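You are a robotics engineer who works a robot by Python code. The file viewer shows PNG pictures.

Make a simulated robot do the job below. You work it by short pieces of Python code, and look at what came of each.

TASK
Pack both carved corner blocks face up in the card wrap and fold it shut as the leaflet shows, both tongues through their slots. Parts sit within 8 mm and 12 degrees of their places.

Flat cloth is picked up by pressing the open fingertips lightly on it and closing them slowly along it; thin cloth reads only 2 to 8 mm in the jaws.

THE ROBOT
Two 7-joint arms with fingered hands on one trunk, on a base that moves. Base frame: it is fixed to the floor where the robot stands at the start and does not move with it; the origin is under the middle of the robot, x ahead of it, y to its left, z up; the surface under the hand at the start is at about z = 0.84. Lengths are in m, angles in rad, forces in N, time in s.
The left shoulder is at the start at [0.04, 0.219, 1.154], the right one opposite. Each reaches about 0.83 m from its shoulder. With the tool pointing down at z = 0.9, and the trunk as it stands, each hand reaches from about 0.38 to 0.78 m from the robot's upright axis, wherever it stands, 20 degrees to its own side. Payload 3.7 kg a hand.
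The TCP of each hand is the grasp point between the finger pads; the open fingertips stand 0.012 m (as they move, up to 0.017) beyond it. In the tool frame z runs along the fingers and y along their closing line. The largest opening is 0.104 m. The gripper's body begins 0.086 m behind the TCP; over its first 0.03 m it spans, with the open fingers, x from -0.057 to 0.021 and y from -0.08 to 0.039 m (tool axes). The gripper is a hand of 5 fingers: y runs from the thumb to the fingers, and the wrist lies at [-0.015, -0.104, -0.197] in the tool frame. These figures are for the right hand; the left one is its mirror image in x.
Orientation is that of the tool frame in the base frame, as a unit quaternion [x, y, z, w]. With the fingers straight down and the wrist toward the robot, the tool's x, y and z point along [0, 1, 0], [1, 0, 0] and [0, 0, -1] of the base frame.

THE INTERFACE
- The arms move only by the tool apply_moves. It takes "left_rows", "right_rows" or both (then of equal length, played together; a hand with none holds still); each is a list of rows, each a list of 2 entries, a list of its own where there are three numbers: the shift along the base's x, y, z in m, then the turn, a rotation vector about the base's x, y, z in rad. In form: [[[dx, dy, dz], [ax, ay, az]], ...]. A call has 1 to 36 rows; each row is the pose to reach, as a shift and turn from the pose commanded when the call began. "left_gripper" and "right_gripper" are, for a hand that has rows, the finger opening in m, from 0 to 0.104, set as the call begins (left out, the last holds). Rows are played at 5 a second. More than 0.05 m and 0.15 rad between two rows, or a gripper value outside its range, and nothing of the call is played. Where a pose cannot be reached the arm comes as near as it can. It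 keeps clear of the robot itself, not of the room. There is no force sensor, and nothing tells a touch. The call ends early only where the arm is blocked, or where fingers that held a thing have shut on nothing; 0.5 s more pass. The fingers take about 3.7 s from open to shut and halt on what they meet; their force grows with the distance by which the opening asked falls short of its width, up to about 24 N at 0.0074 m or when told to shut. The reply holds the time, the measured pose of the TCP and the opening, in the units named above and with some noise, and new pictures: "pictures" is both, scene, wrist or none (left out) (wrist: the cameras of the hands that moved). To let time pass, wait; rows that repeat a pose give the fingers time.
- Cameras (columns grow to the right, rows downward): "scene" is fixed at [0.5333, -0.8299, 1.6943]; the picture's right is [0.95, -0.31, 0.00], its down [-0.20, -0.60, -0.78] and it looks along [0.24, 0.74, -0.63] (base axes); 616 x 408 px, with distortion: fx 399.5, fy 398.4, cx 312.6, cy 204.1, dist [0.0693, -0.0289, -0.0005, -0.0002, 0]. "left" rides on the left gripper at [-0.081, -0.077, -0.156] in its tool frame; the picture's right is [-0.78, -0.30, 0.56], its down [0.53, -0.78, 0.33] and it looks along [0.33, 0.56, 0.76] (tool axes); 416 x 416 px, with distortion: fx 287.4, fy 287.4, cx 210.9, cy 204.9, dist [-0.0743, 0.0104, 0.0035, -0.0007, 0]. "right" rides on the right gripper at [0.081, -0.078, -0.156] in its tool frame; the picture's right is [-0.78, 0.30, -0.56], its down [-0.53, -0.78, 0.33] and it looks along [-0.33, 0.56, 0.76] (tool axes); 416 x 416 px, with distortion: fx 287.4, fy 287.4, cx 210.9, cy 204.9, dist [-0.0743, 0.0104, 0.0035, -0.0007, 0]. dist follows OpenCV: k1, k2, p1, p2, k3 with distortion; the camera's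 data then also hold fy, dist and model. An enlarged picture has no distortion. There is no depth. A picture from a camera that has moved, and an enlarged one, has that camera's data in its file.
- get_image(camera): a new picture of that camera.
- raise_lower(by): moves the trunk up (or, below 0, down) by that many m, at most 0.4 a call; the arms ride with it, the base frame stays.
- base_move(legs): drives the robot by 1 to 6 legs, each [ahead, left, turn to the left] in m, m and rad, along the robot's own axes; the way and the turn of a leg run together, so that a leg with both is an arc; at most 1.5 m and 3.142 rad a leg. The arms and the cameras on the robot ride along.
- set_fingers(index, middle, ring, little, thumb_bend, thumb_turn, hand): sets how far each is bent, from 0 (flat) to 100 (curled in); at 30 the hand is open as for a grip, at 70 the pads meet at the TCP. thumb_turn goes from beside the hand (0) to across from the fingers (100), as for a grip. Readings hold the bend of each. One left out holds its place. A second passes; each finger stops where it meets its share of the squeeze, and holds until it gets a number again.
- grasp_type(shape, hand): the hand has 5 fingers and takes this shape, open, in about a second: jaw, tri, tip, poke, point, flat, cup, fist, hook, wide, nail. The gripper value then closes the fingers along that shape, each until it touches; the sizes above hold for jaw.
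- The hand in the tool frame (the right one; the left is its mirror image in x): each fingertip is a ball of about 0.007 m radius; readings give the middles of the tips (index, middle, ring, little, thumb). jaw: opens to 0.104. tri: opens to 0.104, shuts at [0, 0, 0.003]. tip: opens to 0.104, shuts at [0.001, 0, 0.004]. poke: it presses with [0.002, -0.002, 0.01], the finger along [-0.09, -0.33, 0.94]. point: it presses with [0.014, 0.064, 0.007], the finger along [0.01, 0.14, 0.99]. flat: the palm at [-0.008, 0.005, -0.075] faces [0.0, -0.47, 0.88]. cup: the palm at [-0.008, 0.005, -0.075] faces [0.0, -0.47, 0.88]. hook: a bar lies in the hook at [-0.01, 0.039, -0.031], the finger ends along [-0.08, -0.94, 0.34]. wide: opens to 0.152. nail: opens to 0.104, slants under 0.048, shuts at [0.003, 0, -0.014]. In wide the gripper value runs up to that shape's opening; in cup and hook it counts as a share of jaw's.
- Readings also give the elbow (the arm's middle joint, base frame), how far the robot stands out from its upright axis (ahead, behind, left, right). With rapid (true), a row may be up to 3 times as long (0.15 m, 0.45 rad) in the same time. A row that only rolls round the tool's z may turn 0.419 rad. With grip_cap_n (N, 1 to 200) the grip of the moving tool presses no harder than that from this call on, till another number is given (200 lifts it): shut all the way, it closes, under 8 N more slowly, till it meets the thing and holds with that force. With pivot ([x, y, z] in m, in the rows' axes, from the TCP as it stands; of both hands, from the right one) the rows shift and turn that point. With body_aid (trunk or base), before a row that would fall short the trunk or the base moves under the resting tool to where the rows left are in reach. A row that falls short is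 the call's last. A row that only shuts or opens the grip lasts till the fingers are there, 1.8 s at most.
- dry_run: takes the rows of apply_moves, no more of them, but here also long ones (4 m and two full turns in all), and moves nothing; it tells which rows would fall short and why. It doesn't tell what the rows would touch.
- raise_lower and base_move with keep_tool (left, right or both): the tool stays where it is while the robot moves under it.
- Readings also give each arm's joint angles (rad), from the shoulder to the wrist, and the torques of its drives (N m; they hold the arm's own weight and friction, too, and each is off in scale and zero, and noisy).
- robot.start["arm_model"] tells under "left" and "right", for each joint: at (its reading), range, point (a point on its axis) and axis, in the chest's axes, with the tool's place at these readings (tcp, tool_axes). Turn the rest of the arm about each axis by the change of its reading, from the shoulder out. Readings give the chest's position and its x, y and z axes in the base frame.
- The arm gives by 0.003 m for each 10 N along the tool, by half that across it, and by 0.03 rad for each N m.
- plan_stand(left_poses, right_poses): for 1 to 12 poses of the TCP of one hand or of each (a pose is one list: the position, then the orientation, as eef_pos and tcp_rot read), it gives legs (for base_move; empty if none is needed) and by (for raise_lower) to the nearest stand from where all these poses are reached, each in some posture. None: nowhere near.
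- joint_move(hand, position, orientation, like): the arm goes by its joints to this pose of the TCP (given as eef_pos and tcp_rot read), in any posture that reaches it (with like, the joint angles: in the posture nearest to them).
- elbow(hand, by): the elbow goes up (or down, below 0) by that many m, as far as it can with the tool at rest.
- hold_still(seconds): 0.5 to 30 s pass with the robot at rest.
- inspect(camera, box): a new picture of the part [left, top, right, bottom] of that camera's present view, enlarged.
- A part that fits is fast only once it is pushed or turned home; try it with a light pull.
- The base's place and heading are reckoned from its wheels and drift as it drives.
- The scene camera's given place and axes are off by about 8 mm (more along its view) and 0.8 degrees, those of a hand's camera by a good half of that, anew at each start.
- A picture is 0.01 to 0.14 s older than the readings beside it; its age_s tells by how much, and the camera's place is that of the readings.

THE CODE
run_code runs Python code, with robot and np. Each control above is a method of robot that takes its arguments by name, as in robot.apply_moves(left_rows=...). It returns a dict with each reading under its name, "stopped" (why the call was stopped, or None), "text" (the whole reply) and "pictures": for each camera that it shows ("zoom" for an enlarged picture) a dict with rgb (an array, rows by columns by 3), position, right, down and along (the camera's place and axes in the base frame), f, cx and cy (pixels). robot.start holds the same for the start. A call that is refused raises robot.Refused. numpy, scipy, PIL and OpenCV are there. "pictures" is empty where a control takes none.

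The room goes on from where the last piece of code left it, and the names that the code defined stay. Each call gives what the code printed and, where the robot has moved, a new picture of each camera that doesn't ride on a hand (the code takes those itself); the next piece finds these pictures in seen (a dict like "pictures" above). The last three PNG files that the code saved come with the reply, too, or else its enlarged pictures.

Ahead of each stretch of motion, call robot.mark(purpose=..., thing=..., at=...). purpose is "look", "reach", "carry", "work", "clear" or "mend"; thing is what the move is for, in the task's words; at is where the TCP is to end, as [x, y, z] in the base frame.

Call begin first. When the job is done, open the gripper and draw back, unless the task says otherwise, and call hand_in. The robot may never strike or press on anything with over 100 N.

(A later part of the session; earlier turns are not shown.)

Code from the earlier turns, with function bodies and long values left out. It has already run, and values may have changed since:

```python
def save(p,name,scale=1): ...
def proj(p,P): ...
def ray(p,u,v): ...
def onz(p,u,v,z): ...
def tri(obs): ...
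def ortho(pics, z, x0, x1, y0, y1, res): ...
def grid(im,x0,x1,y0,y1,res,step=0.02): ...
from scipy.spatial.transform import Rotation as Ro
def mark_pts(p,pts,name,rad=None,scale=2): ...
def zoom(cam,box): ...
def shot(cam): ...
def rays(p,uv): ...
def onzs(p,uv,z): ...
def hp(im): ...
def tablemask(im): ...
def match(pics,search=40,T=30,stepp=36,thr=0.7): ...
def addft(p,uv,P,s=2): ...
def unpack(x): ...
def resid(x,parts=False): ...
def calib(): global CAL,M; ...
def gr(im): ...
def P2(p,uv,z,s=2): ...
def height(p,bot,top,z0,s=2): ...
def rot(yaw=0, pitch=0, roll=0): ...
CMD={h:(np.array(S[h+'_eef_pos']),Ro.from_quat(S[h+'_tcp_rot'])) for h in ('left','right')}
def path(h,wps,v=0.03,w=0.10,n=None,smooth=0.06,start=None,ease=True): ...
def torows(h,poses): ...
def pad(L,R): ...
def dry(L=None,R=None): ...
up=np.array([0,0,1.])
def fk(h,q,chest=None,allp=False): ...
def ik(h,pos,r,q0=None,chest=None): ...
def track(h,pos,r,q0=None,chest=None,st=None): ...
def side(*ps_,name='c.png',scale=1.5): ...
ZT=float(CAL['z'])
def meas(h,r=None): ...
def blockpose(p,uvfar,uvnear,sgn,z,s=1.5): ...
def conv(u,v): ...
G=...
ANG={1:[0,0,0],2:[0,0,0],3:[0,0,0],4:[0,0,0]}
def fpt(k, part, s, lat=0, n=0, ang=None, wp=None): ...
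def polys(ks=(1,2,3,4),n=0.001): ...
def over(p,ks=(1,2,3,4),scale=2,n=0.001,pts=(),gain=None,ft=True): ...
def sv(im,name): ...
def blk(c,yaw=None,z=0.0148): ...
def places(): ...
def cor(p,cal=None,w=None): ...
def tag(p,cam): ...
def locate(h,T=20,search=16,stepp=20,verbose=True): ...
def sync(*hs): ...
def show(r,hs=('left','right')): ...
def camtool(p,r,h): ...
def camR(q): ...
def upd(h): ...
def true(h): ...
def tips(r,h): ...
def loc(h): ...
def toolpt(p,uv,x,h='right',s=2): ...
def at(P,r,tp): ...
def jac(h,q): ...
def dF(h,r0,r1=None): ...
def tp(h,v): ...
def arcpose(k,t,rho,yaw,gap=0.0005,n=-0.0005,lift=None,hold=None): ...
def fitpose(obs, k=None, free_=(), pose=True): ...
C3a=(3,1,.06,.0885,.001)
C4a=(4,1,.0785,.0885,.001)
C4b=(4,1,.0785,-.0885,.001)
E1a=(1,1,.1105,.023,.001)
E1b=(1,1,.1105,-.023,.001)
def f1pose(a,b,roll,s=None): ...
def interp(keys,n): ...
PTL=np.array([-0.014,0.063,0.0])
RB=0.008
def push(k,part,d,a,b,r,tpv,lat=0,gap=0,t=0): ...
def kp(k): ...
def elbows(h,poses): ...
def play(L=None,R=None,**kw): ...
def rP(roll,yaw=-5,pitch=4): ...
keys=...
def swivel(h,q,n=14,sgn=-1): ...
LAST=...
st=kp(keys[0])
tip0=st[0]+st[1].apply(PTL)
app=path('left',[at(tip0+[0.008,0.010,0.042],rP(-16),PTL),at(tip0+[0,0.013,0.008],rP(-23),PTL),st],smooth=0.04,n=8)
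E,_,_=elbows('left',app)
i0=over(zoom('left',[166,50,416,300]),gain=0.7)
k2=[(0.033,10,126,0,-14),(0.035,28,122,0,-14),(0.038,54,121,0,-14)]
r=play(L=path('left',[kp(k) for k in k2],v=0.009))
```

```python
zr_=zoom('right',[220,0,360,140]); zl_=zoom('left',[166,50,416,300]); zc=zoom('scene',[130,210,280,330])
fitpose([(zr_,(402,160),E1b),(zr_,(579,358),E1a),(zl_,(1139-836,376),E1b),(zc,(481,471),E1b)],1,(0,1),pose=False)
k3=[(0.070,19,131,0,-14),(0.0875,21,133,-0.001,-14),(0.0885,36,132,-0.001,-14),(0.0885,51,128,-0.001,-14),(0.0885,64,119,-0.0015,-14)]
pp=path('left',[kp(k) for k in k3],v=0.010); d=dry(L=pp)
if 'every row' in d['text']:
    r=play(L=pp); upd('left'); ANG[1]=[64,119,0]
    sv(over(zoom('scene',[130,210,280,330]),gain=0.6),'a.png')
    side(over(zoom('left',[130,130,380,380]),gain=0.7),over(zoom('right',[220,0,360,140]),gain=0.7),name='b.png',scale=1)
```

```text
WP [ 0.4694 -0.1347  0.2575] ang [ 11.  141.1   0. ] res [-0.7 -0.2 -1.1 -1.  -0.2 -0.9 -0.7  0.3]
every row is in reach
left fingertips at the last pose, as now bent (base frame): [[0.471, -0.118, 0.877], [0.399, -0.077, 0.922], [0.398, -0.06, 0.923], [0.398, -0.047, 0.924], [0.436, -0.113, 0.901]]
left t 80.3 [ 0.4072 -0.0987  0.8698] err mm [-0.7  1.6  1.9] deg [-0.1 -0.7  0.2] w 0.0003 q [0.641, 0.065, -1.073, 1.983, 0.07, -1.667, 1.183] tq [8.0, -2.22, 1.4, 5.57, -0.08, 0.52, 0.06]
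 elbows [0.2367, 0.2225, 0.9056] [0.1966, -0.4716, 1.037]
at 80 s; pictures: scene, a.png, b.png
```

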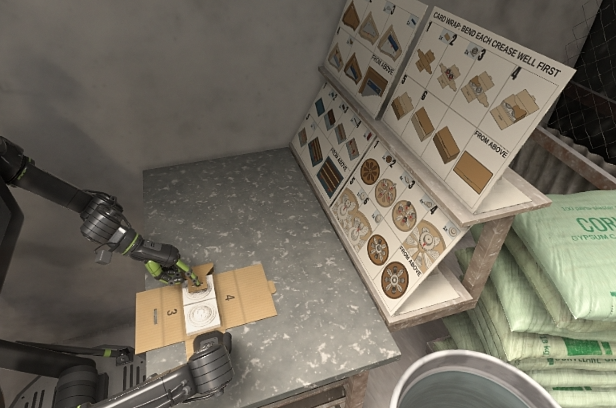

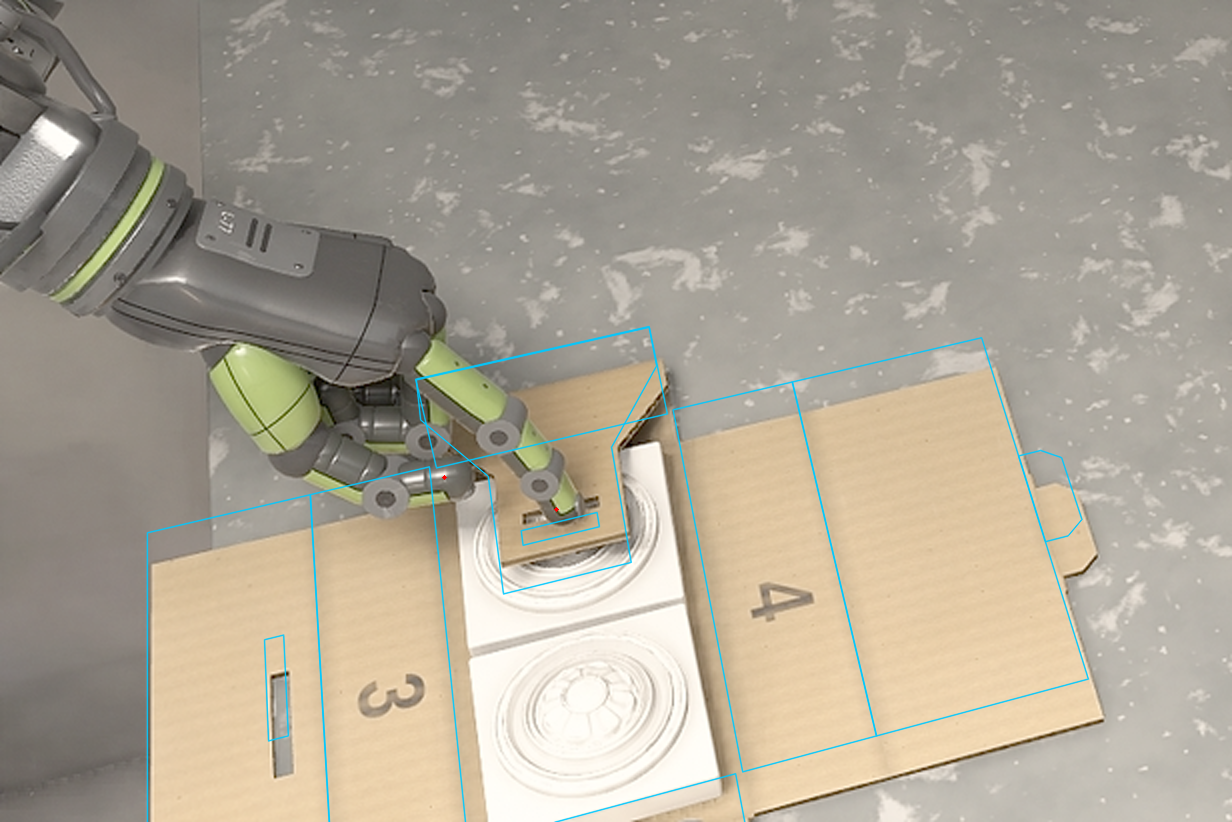

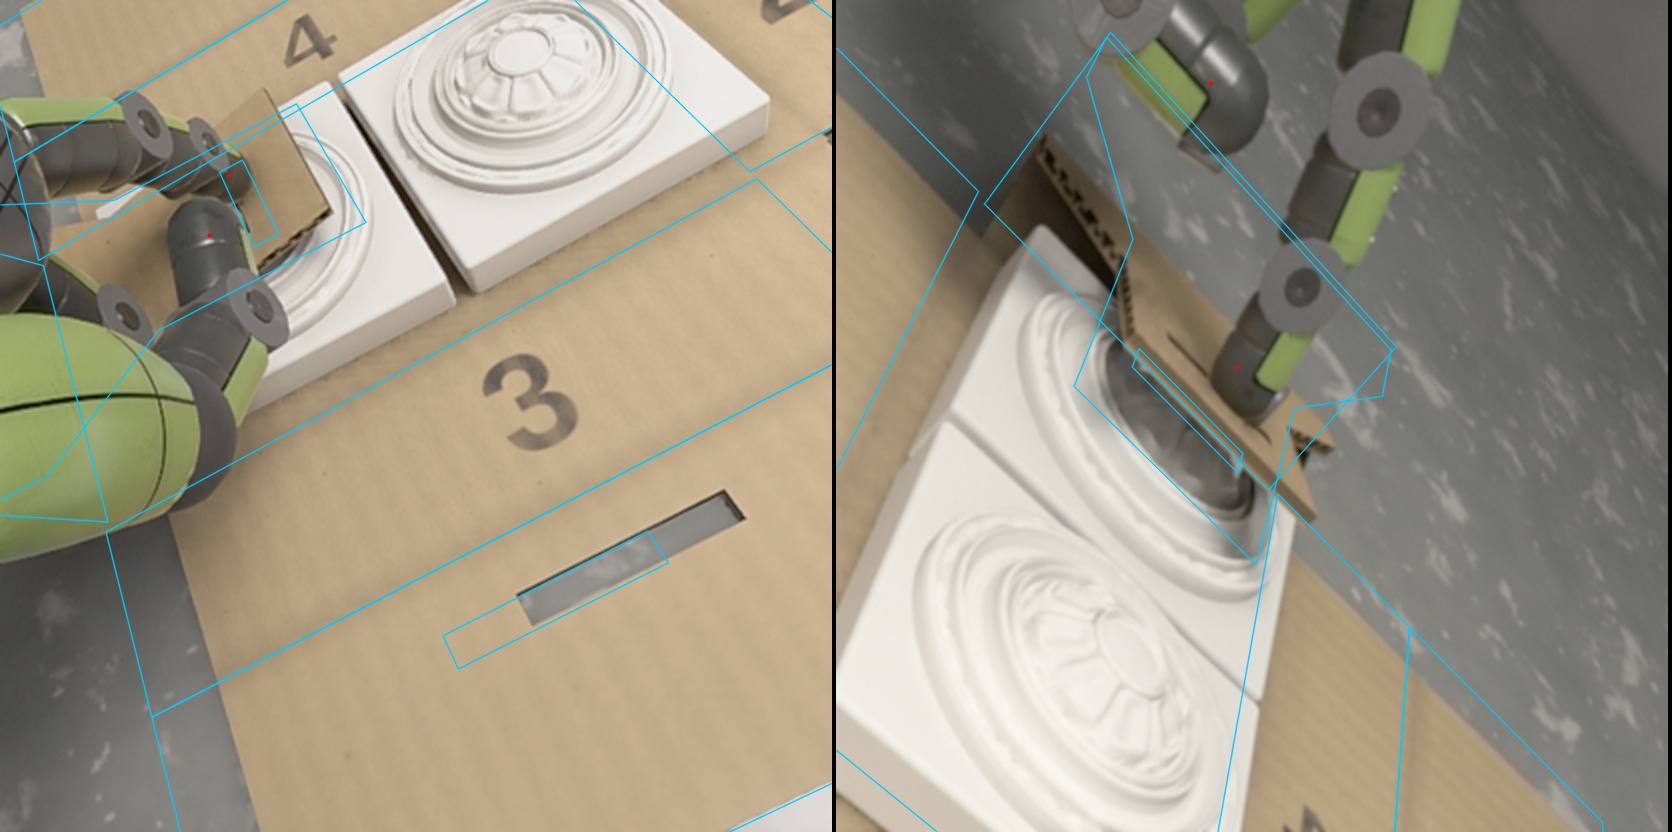

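```python
loc('left'); zr_=zoom('right',[220,0,360,140]); zl_=zoom('left',[130,130,380,380]); zc=zoom('scene',[130,210,280,330])
fitpose([(zc,(152,564),C3a),(zc,(996,367),C4a),(zc,(1102,718),C4b)])
fitpose([(zr_,(1124-836,347),E1b),(zr_,(1310-836,520),E1a),(zl_,(333,214),E1b),(zc,(502,568),E1b),(zc,(661,359),(1,1,0,.045,-.001))],1,(0,1),pose=False)
print(tips(LAST,'left')[0],fpt(1,1,.0875,0,-RB))
side(over(zl_,gain=0.7),over(zoom('right',[100,0,416,330]),gain=0.7,pts=places()),name='b.png',scale=1)
```

```text
left locate n 325 mm [ 0.2 -1.3 -0.9] deg [-0.1  -0.19 -0.01] med res 0.05
left t 80.3 [ 0.4087 -0.0995  0.8705] err mm [0.9 0.8 2.6] deg [-0.3 -0.8  0.2] w 0.0003 q [0.641, 0.065, -1.073, 1.983, 0.07, -1.667, 1.183] tq [8.0, -2.22, 1.4, 5.57, -0.08, 0.52, 0.06]
 tips [[0.4709, -0.1176, 0.8794], [0.4356, -0.1118, 0.9037]]
WP [ 0.4709 -0.1518 -0.0722] ang None res [ 0.  -0.2 -0.2  0.2  0.2 -0. ]
WP [ 0.4709 -0.1518 -0.0722] ang [ 17.6 148.9   0. ] res [-0.5 -1.3 -1.4  0.5 -0.4 -0.2 -0.3 -0.6 -0.1 -1. ]
[ 0.4709 -0.1176  0.8794] [ 0.4709 -0.1104  0.8792]
at 80 s; pictures: b.png
```

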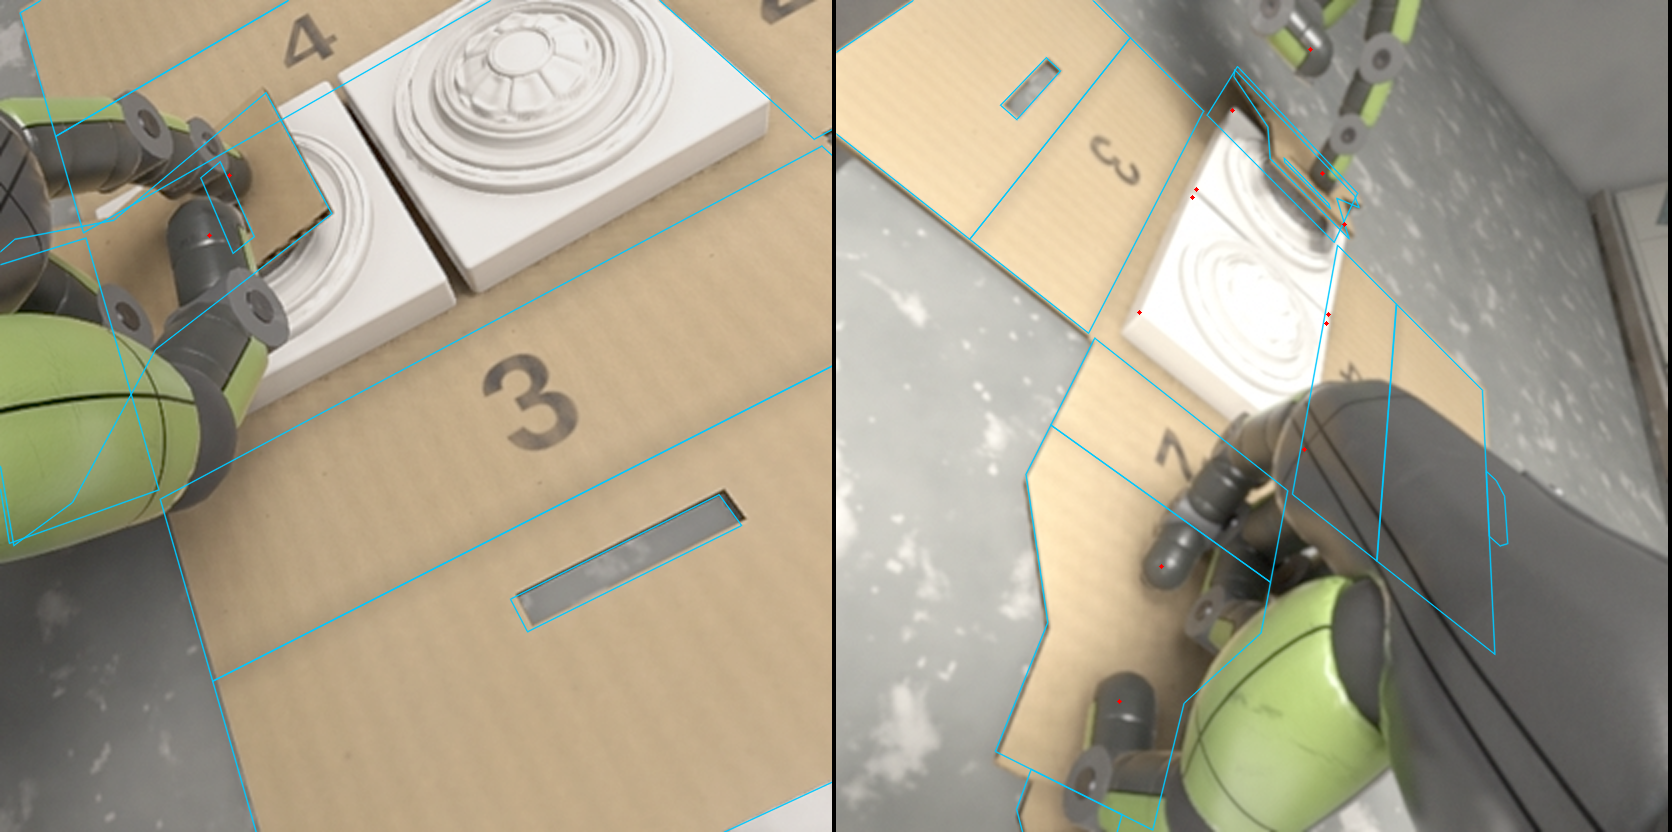

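```python
k3=[(0.100,22,147,-0.001,-14),(0.102,37,137,-0.0015,-14),(0.102,52,128,-0.002,-14),(0.102,62,121,-0.002,-14)]
pp=path('left',[kp(k) for k in k3],v=0.007); b4=LAST
r=play(L=pp,R=[(CMD['right'][0]-0.002*up,CMD['right'][1])]); upd('left'); upd('right'); ANG[1]=[55,126,0]; print(dF('right',b4),dF('left',b4),r['left_fingertips'][0])
zr_=zoom('right',[220,0,360,140]); zl_=zoom('left',[130,130,380,380]); zc=zoom('scene',[130,220,280,350])
sv(over(zc,gain=0.6,pts=places()),'a.png')
side(over(zl_,gain=0.7),over(zr_,gain=0.7),name='b.png',scale=1)
```

```text
left t 82.1 [ 0.4094 -0.1299  0.8648] err mm [ 0.1 -0.2 -1.3] deg [-0.2 -0.1 -0.2] w 0.0961 q [0.653, -0.017, -1.098, 1.887, 0.045, -1.651, 1.194] tq [9.73, -3.16, 2.7, 6.99, -0.69, 0.44, 0.07]
right t 82.1 [ 0.4709 -0.3288  0.8369] err mm [-1.4  0.7  4.1] deg [-0.  -0.4 -0.2] w 0.0254 q [0.852, 0.967, -0.824, 1.295, 1.838, -1.464, -1.435] tq [7.15, 4.76, 3.08, 2.74, 0.48, 0.53, -0.11]
 elbows [0.24, 0.1972, 0.9066] [0.1966, -0.4716, 1.037]
[-1.4 -0.2  3.3] [ 1.  -3.1 -5.9] [-0.0148, 0.0603, 0.0009]
at 82 s; pictures: scene, a.png, b.png
```

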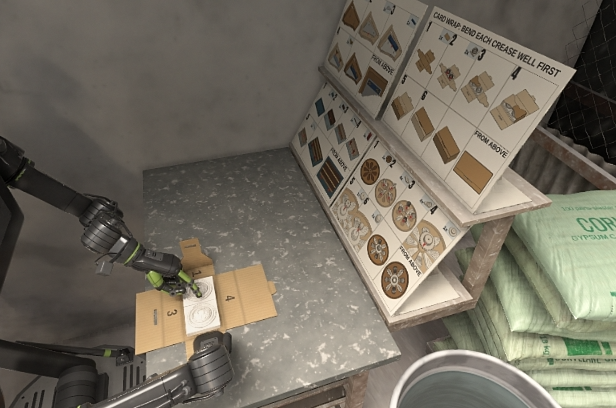

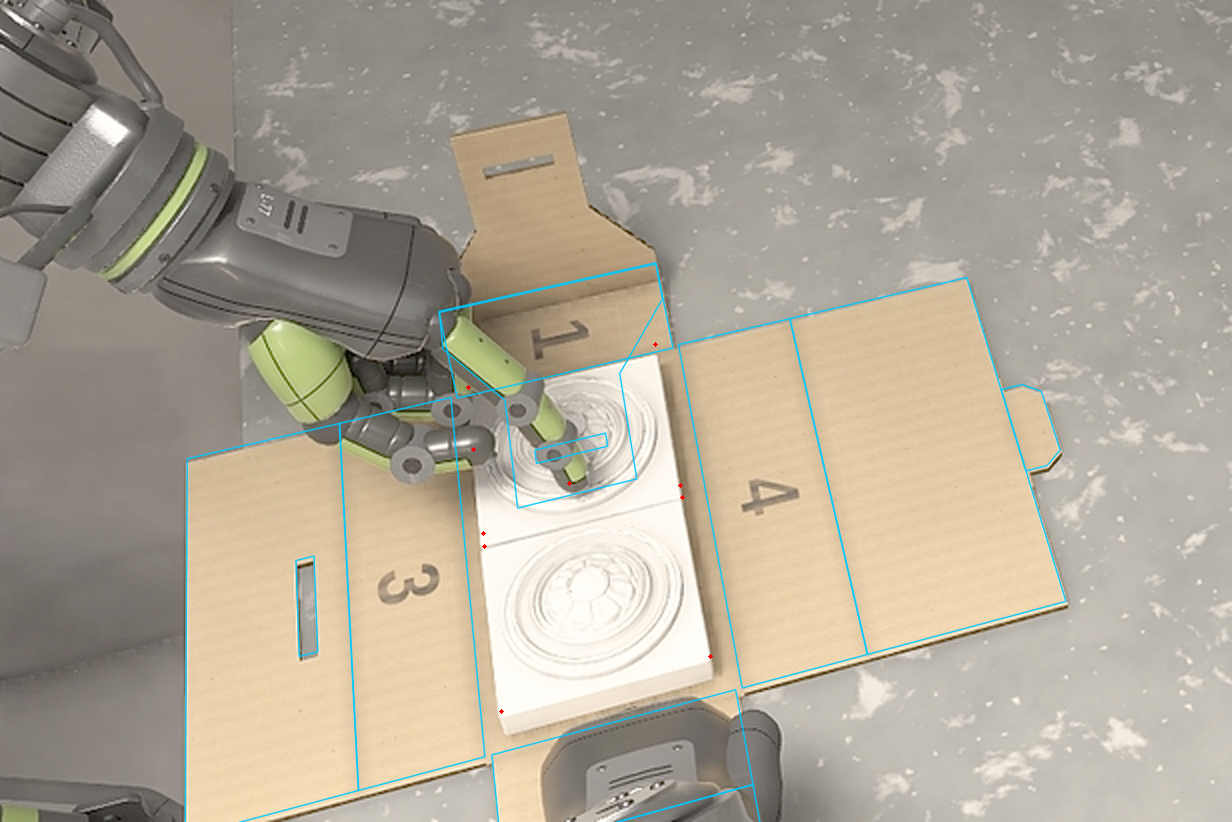

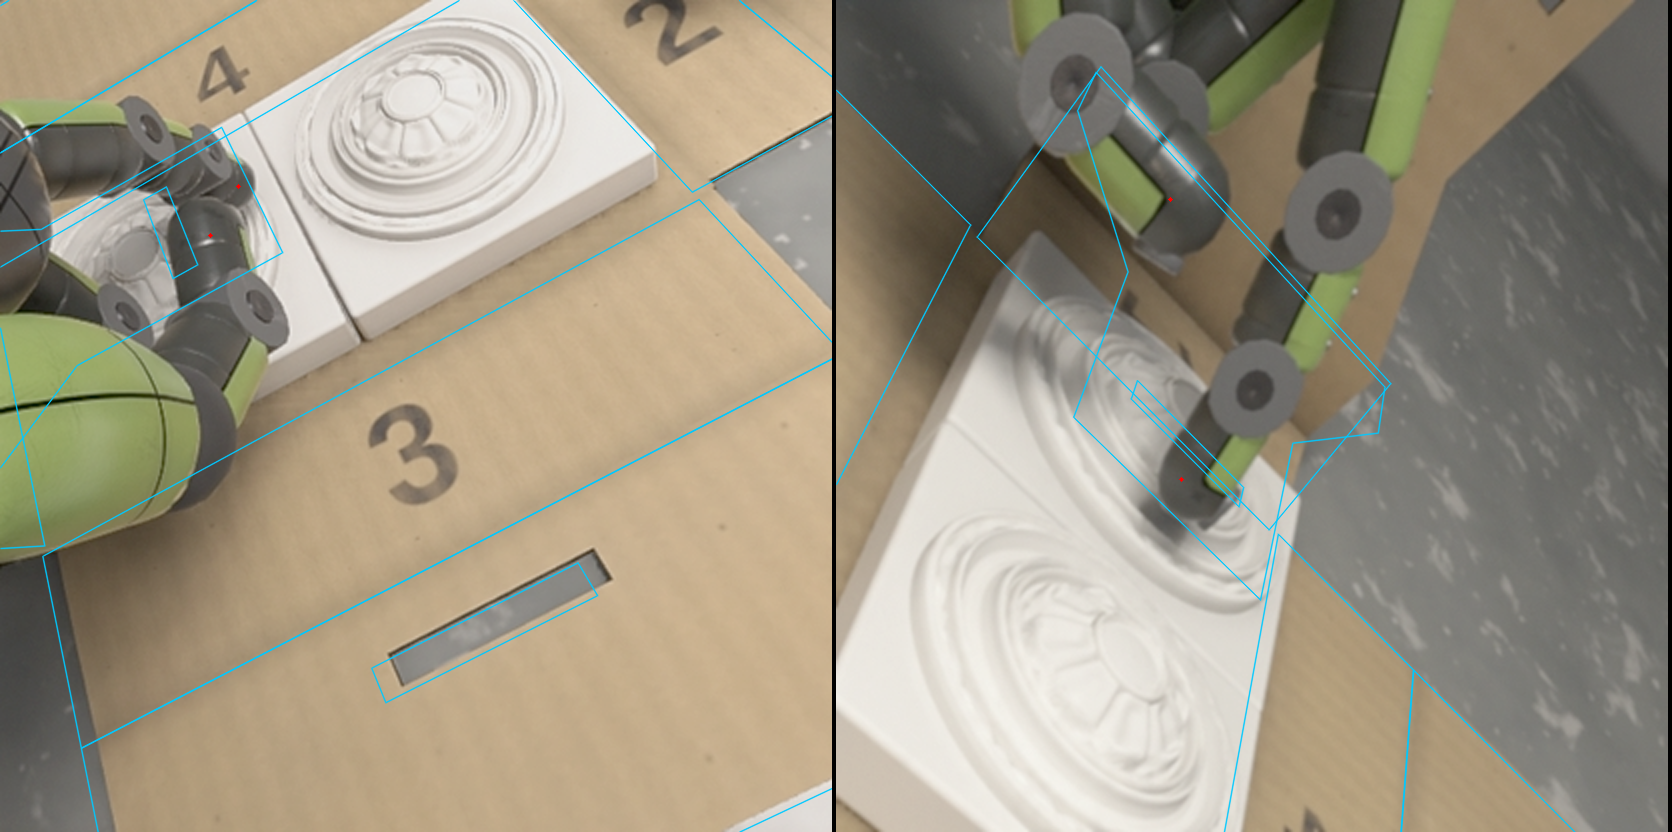

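```python
loc('left'); loc('right')
fitpose([(zc,(186,463),C3a),(zc,(969,280),C4a),(zc,(1068,604),C4b)])
fitpose([(zr_,(1446-836,185),(1,1,.0553,.023,.001)),(zr_,(1376-836,372),(1,1,.0205,.045,.001)),(zr_,(1551-836,15),(1,1,.0842,.0139,.001)),(zc,(450,138),E1b),(zc,(566,114),E1a),(zc,(655,248),(1,1,.0205,.045,.001))],1,(0,1),pose=False)
def blockoff(p,uvs,idx):
    pl_=places()
    for uv,i in zip(uvs,idx): print(i,((P2(p,uv,ZT+0.0148)-pl_[i])[:2]*1000).round(1),end='; ')
    print()
zb_=zoom('scene',[170,265,240,340]); sv(over(zb_,pts=places()),'a.png')
side(over(zoom('right',[220,0,360,140]),gain=0.7),over(zoom('left',[130,130,380,380]),pts=places()),name='b.png',scale=1)
```

```text
left locate n 278 mm [-0.7 -0.3 -0.1] deg [-0.09 -0.23  0.03] med res 0.06
left t 82.1 [ 0.4092 -0.1296  0.8659] err mm [-0.1  0.  -0.2] deg [-0.1 -0.2 -0.1] w 0.0961 q [0.653, -0.017, -1.098, 1.887, 0.045, -1.651, 1.194] tq [9.73, -3.16, 2.7, 6.99, -0.69, 0.44, 0.07]
 tips [[0.468, -0.1485, 0.8729], [0.4364, -0.1422, 0.8988]]
right locate n 335 mm [ 3.9 -0.1 -1. ] deg [ 0.04 -0.12  0.07] med res 0.24
right t 82.1 [ 0.4724 -0.329   0.8362] err mm [0.1 0.5 3.3] deg [-0.1 -0.3 -0.2] w 0.0254 q [0.852, 0.967, -0.824, 1.295, 1.838, -1.464, -1.435] tq [7.15, 4.76, 3.08, 2.74, 0.48, 0.53, -0.11]
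 tips [[0.4711, -0.3095, 0.8493], [0.4701, -0.3509, 0.8505]]
WP [ 0.4712 -0.154   0.0544] ang None res [ 0.5  0.  -0.6 -0.   0.   0.1]
WP [ 0.4712 -0.154   0.0544] ang [ 8.1 82.8  0. ] res [ 0.2 -1.8 -0.4  1.  -0.2 -0.2  0.3  0.2  0.3  0.1 -0.6  0.8]
at 82 s; pictures: a.png, b.png
```

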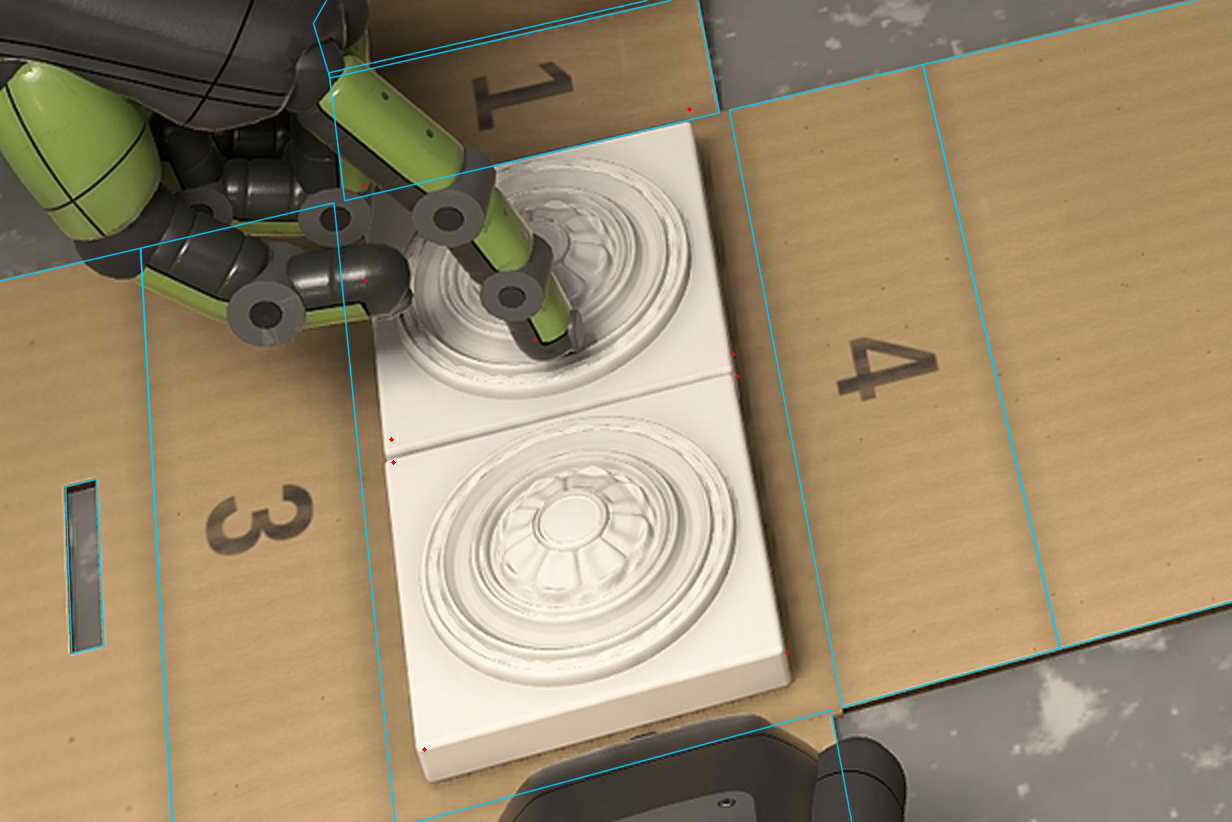

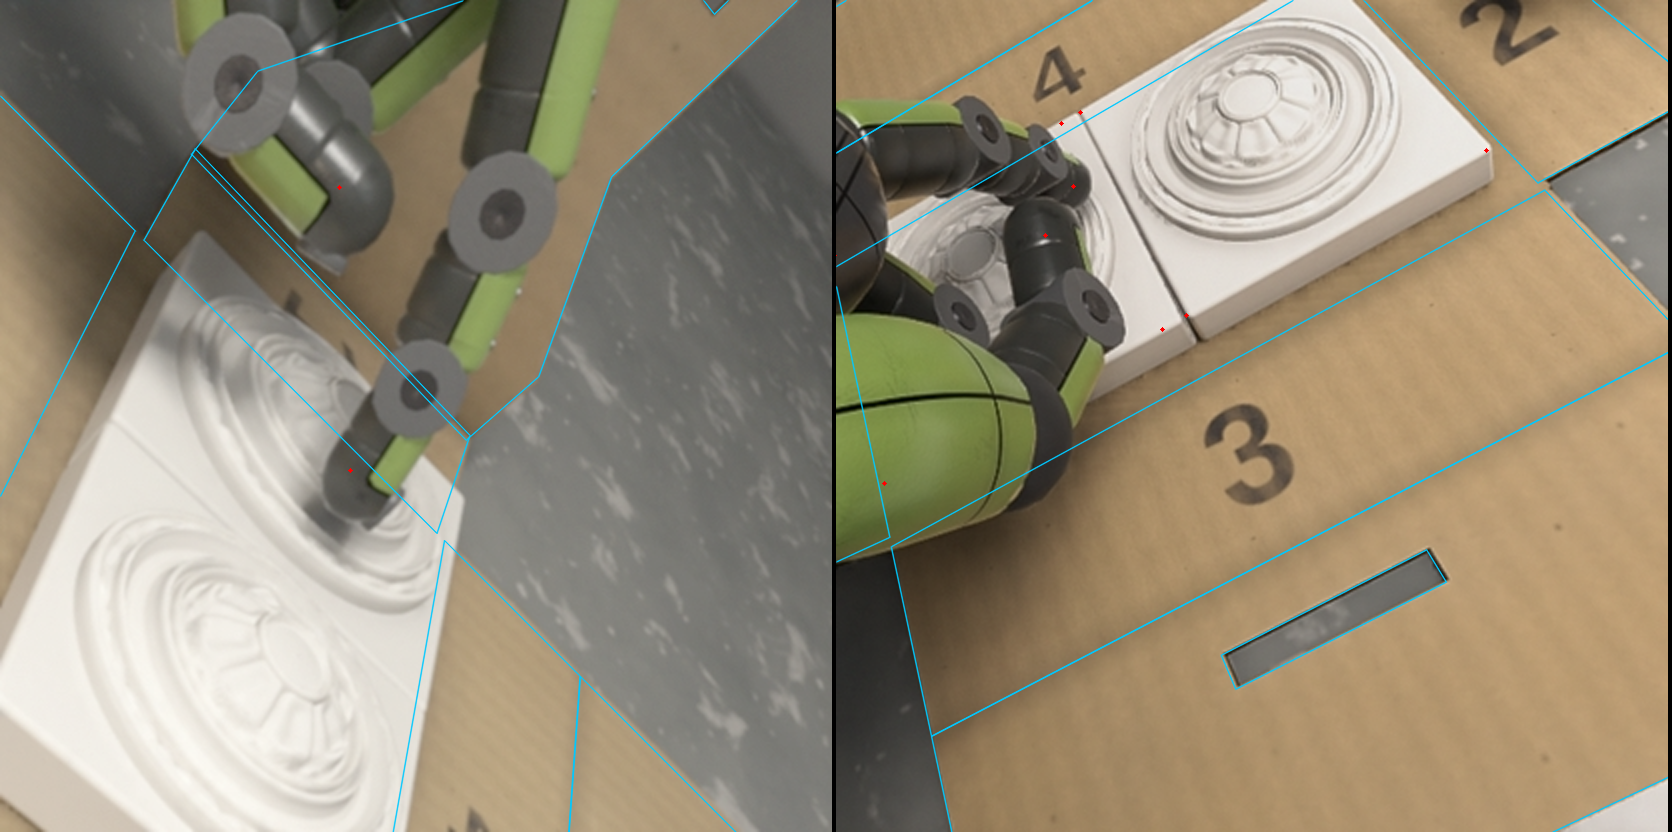

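```python
PTL=np.array([-0.0145,0.062,0.0003]); sync('left')
rr=rP(-8)
robot.mark(purpose='mend',thing='left corner block',at=at([0.471,-0.131,0.868],rr,PTL)[0].tolist())
r=play(L=path('left',[at([0.4705,-0.146,0.8685],rr,PTL),at([0.4705,-0.133,0.8685],rr,PTL)],n=6)); upd('left'); print(tips(LAST,'left')[0])
sv(over(zoom('scene',[170,265,240,340]),pts=places()),'a.png')
side(over(zoom('right',[220,0,360,140]),gain=0.7),over(zoom('left',[130,130,380,380]),pts=places()),name='b.png',scale=1)
```

```text
left t 84.2 [ 0.4101 -0.1142  0.8632] err mm [ 0.1 -0.4  0.7] deg [-0.4 -0.5  0. ] w 0.0 q [0.737, 0.014, -1.176, 1.883, 0.089, -1.717, 1.225] tq [9.55, -1.93, 2.84, 6.17, -0.81, 0.16, 0.12]
 elbows [0.2613, 0.2049, 0.9262] [0.1927, -0.4736, 1.0372]
[ 0.4713 -0.1321  0.8721]
at 84 s; pictures: scene, a.png, b.png
```

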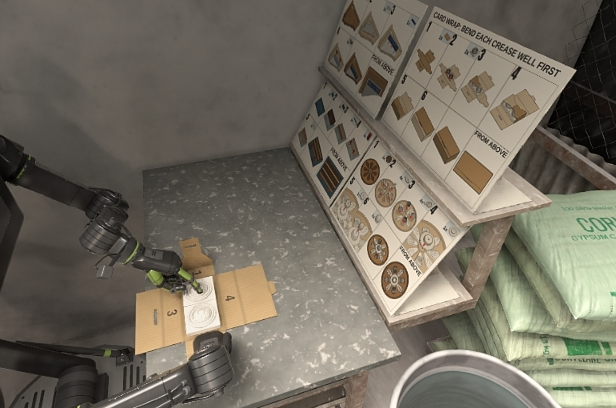

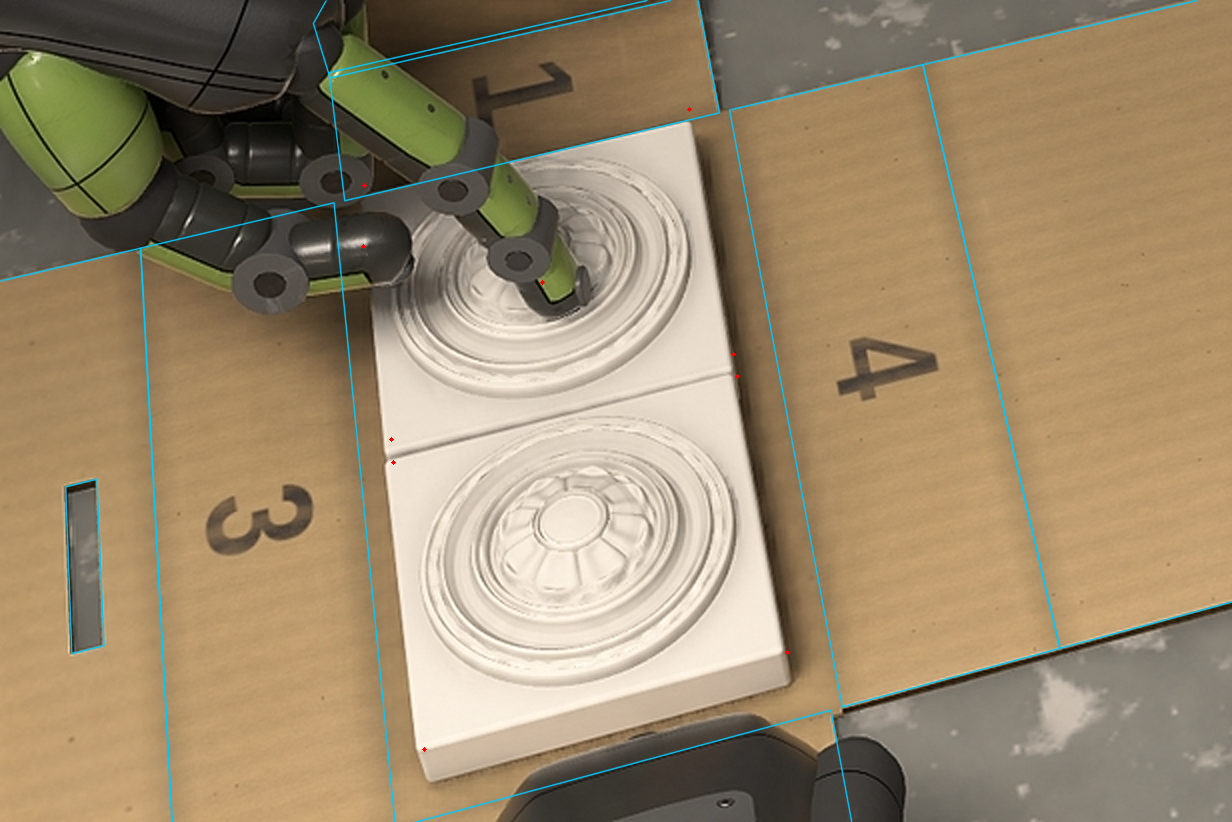

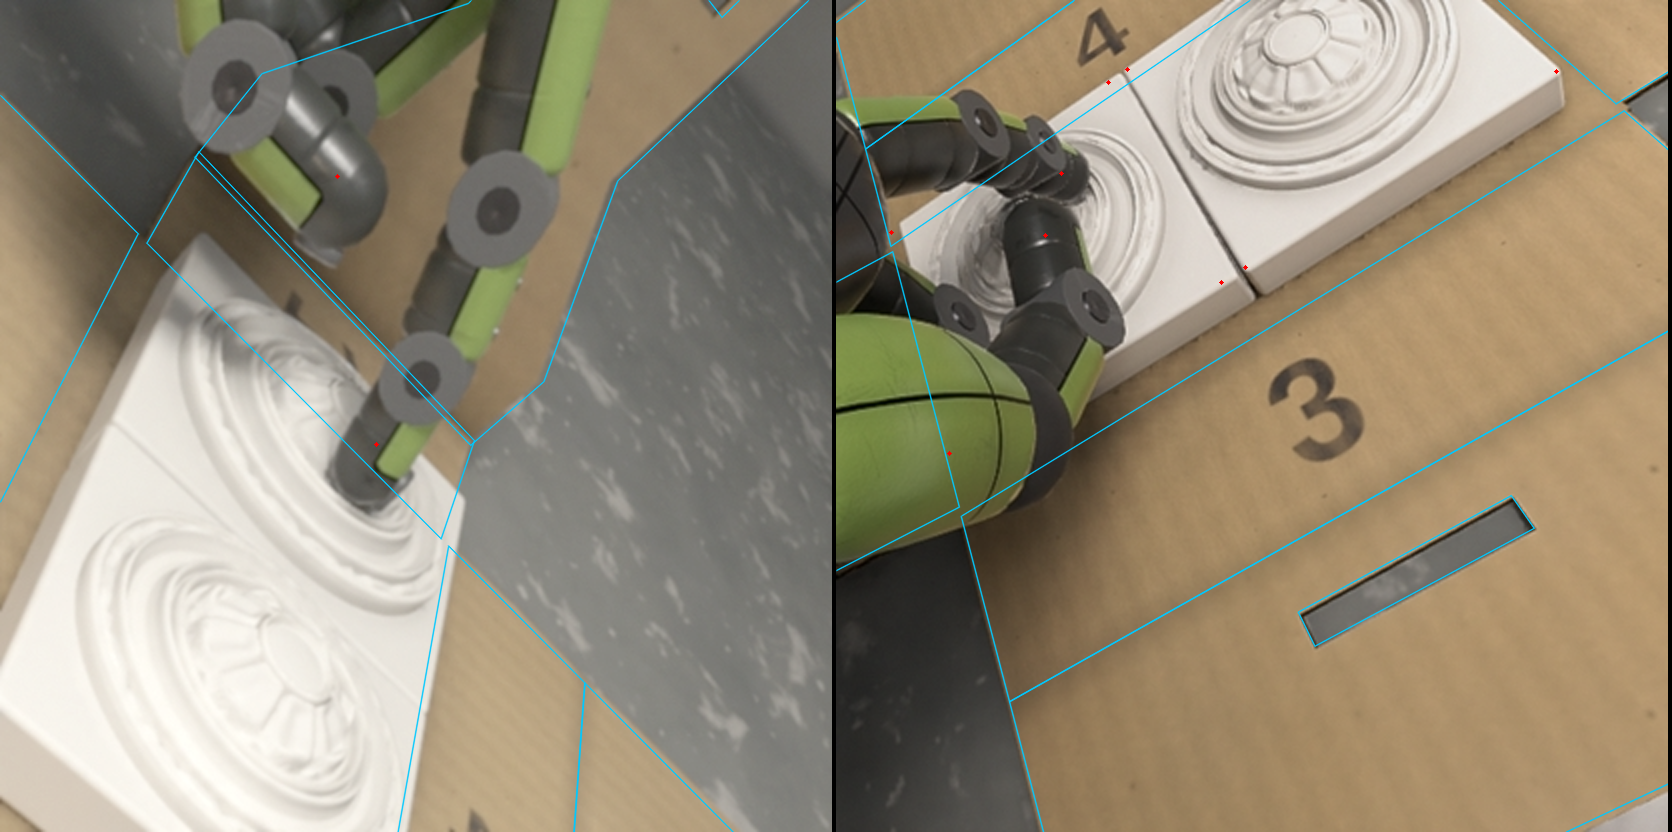

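```python
b4=LAST
r=play(L=path('left',[at([0.4705,-0.1265,0.868],rr,PTL)],n=4)); upd('left'); print(tips(LAST,'left')[0],r['left_fingertips'][0],dF('left',b4))
sv(over(zoom('scene',[170,265,240,340]),pts=places()),'a.png')
side(over(zoom('right',[220,0,360,140]),gain=0.7),over(zoom('left',[130,130,380,380]),pts=places()),name='b.png',scale=1)
```

```text
left t 85.5 [ 0.4094 -0.1069  0.8648] err mm [-0.7  0.5  2.8] deg [-0.5 -0.8 -0.3] w 0.0 q [0.731, 0.033, -1.173, 1.904, 0.091, -1.716, 1.222] tq [8.88, -0.56, 3.04, 5.33, -0.55, -0.33, 0.05]
 elbows [0.257, 0.2116, 0.9243] [0.1927, -0.4736, 1.0372]
[ 0.469  -0.1258  0.8725] [-0.0142, 0.0618, -0.0003] [ 0.3 -1.6  2. ]
at 86 s; pictures: scene, a.png, b.png
```

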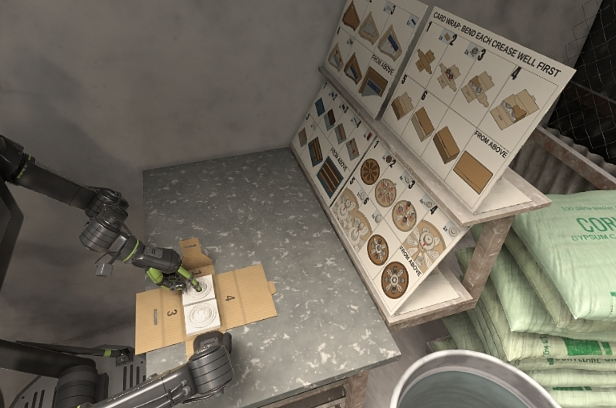

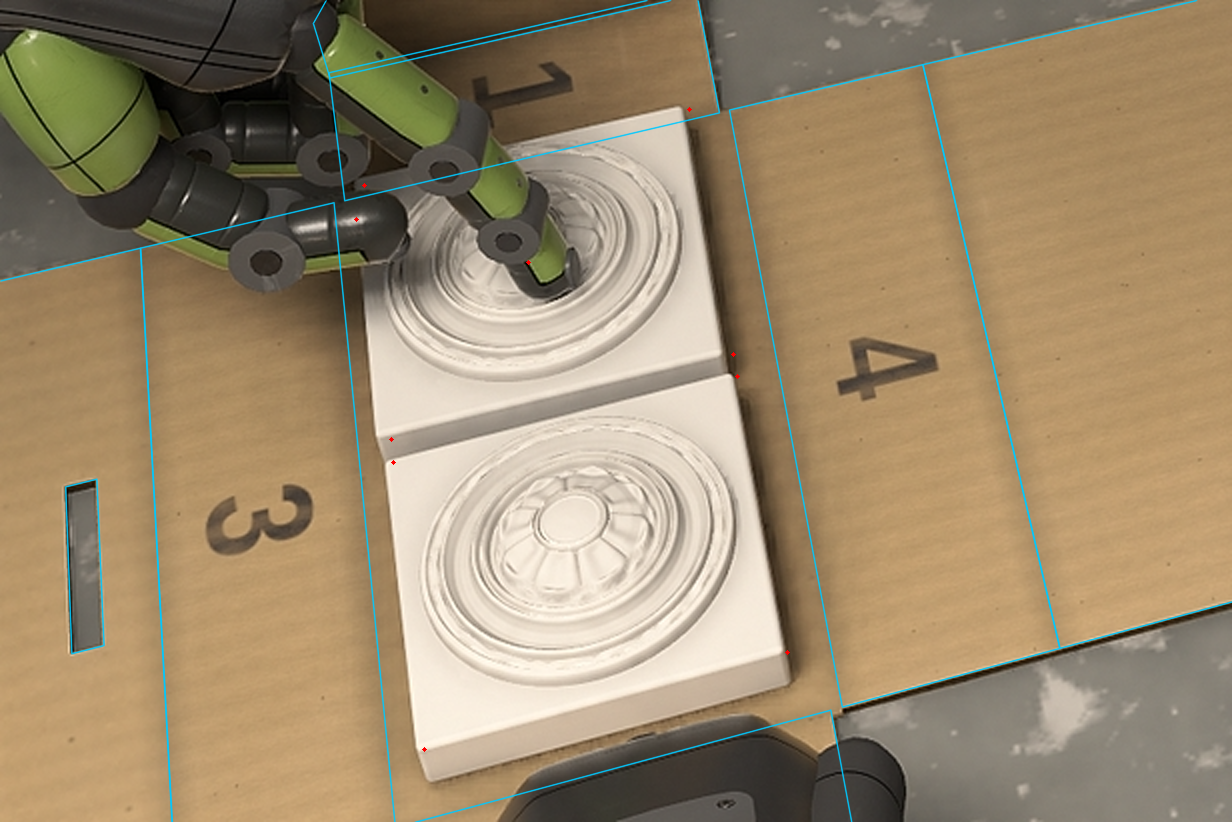

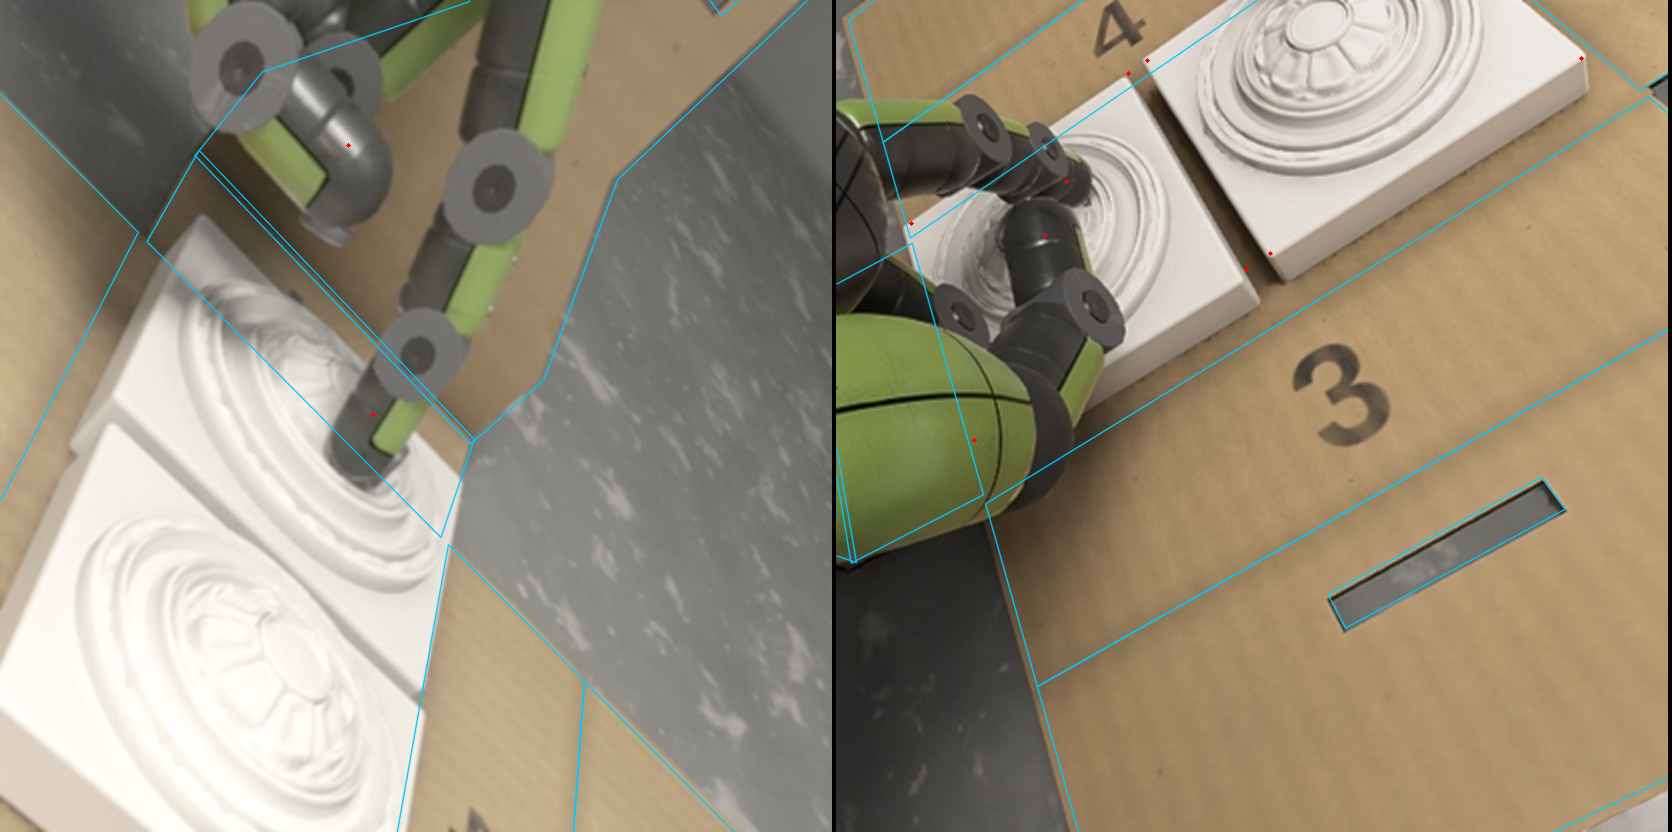

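```python
PTL=np.array([-0.0145,0.062,0.001])
def edgepose(k,a,b,r,tpv,lat,delta,off):
    d=np.array(G[k]['dir'],float); return at(fpt(k,1,G[k]['top'][-1][0]-delta,lat,-0.001,ang=[a,b,0])+d*off[0]+up*off[1],r,tpv)
def tilt(yaw,t): return Ro.from_euler('y',-t,degrees=True)*rot(yaw)   # wrist leans toward the robot by t
def plan3(yaw,lat):
    off=(0.0047,-0.0066); r0=tilt(yaw,25)
    st=edgepose(3,0,0,r0,PTL,lat,-0.008,off); t0=st[0]+r0.apply(PTL)
    app=path('left',[at([0.465,-0.135,0.895],rP(-5),PTL),at([0.39,t0[1]-0.005,0.905],tilt(yaw*0.6,8),PTL),at(t0+[-0.004,0,0.03],tilt(yaw,22),PTL),st],smooth=0.04)
    lift=[edgepose(3,a,b,r0,PTL,lat,dl,off) for a,b,dl in ((0,0,-0.003),(0,0,0.0012),(1,5,0.0015),(3,13,0.001),(5,23,0.0005),(7,34,0),(8,46,0))]
    rest=[push(3,1,d,a,b,tilt(yaw,t),PTL,lat) for d,a,b,t in ((0.054,9,60,24),(0.047,12,80,20),(0.042,10,105,15),(0.033,3,135,12),(0.027,0,156,10))]
    return app,lift,rest
for yaw,lat in ((-60,0.04),(-80,0.04),(-80,0.06),(-95,0.05)):
    app,lift,rest=plan3(yaw,lat); E,q,w=elbows('left',app+lift); print(yaw,lat,len(app),E[:,1].max().round(3),E[-6].round(2),q.round(2),round(w,1)); dry(L=app+lift+rest)
```

```text
-60 0.04 16 0.327 [0.25 0.33 0.94] [ 0.89  0.39 -1.51  2.39  0.13 -1.45  0.62] 0.0
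every row is in reach
left fingertips at the last pose, as now bent (base frame): [[0.401, -0.114, 0.86], [0.377, -0.042, 0.914], [0.388, -0.032, 0.921], [0.398, -0.026, 0.927], [0.378, -0.089, 0.883]]
-80 0.04 20 0.343 [0.26 0.34 0.96] [ 0.97  0.45 -1.38  2.31  0.52 -1.27  0.2 ] 0.0
every row is in reach
left fingertips at the last pose, as now bent (base frame): [[0.401, -0.114, 0.86], [0.402, -0.042, 0.919], [0.416, -0.036, 0.926], [0.427, -0.034, 0.932], [0.387, -0.084, 0.885]]
-80 0.06 20 0.364 [0.24 0.36 0.96] [ 0.95  0.52 -1.35  2.35  0.54 -1.24  0.17] 0.0
every row is in reach
left fingertips at the last pose, as now bent (base frame): [[0.401, -0.094, 0.86], [0.402, -0.022, 0.919], [0.416, -0.016, 0.926], [0.427, -0.014, 0.932], [0.387, -0.064, 0.885]]
-95 0.05 23 0.348 [0.27 0.35 0.98] [ 1.04  0.47 -1.31  2.22  0.83 -1.21 -0.16] 0.0
every row is in reach
left fingertips at the last pose, as now bent (base frame): [[0.401, -0.104, 0.86], [0.42, -0.037, 0.922], [0.435, -0.036, 0.93], [0.446, -0.037, 0.936], [0.395, -0.073, 0.886]]
at 86 s; pictures: scene
```

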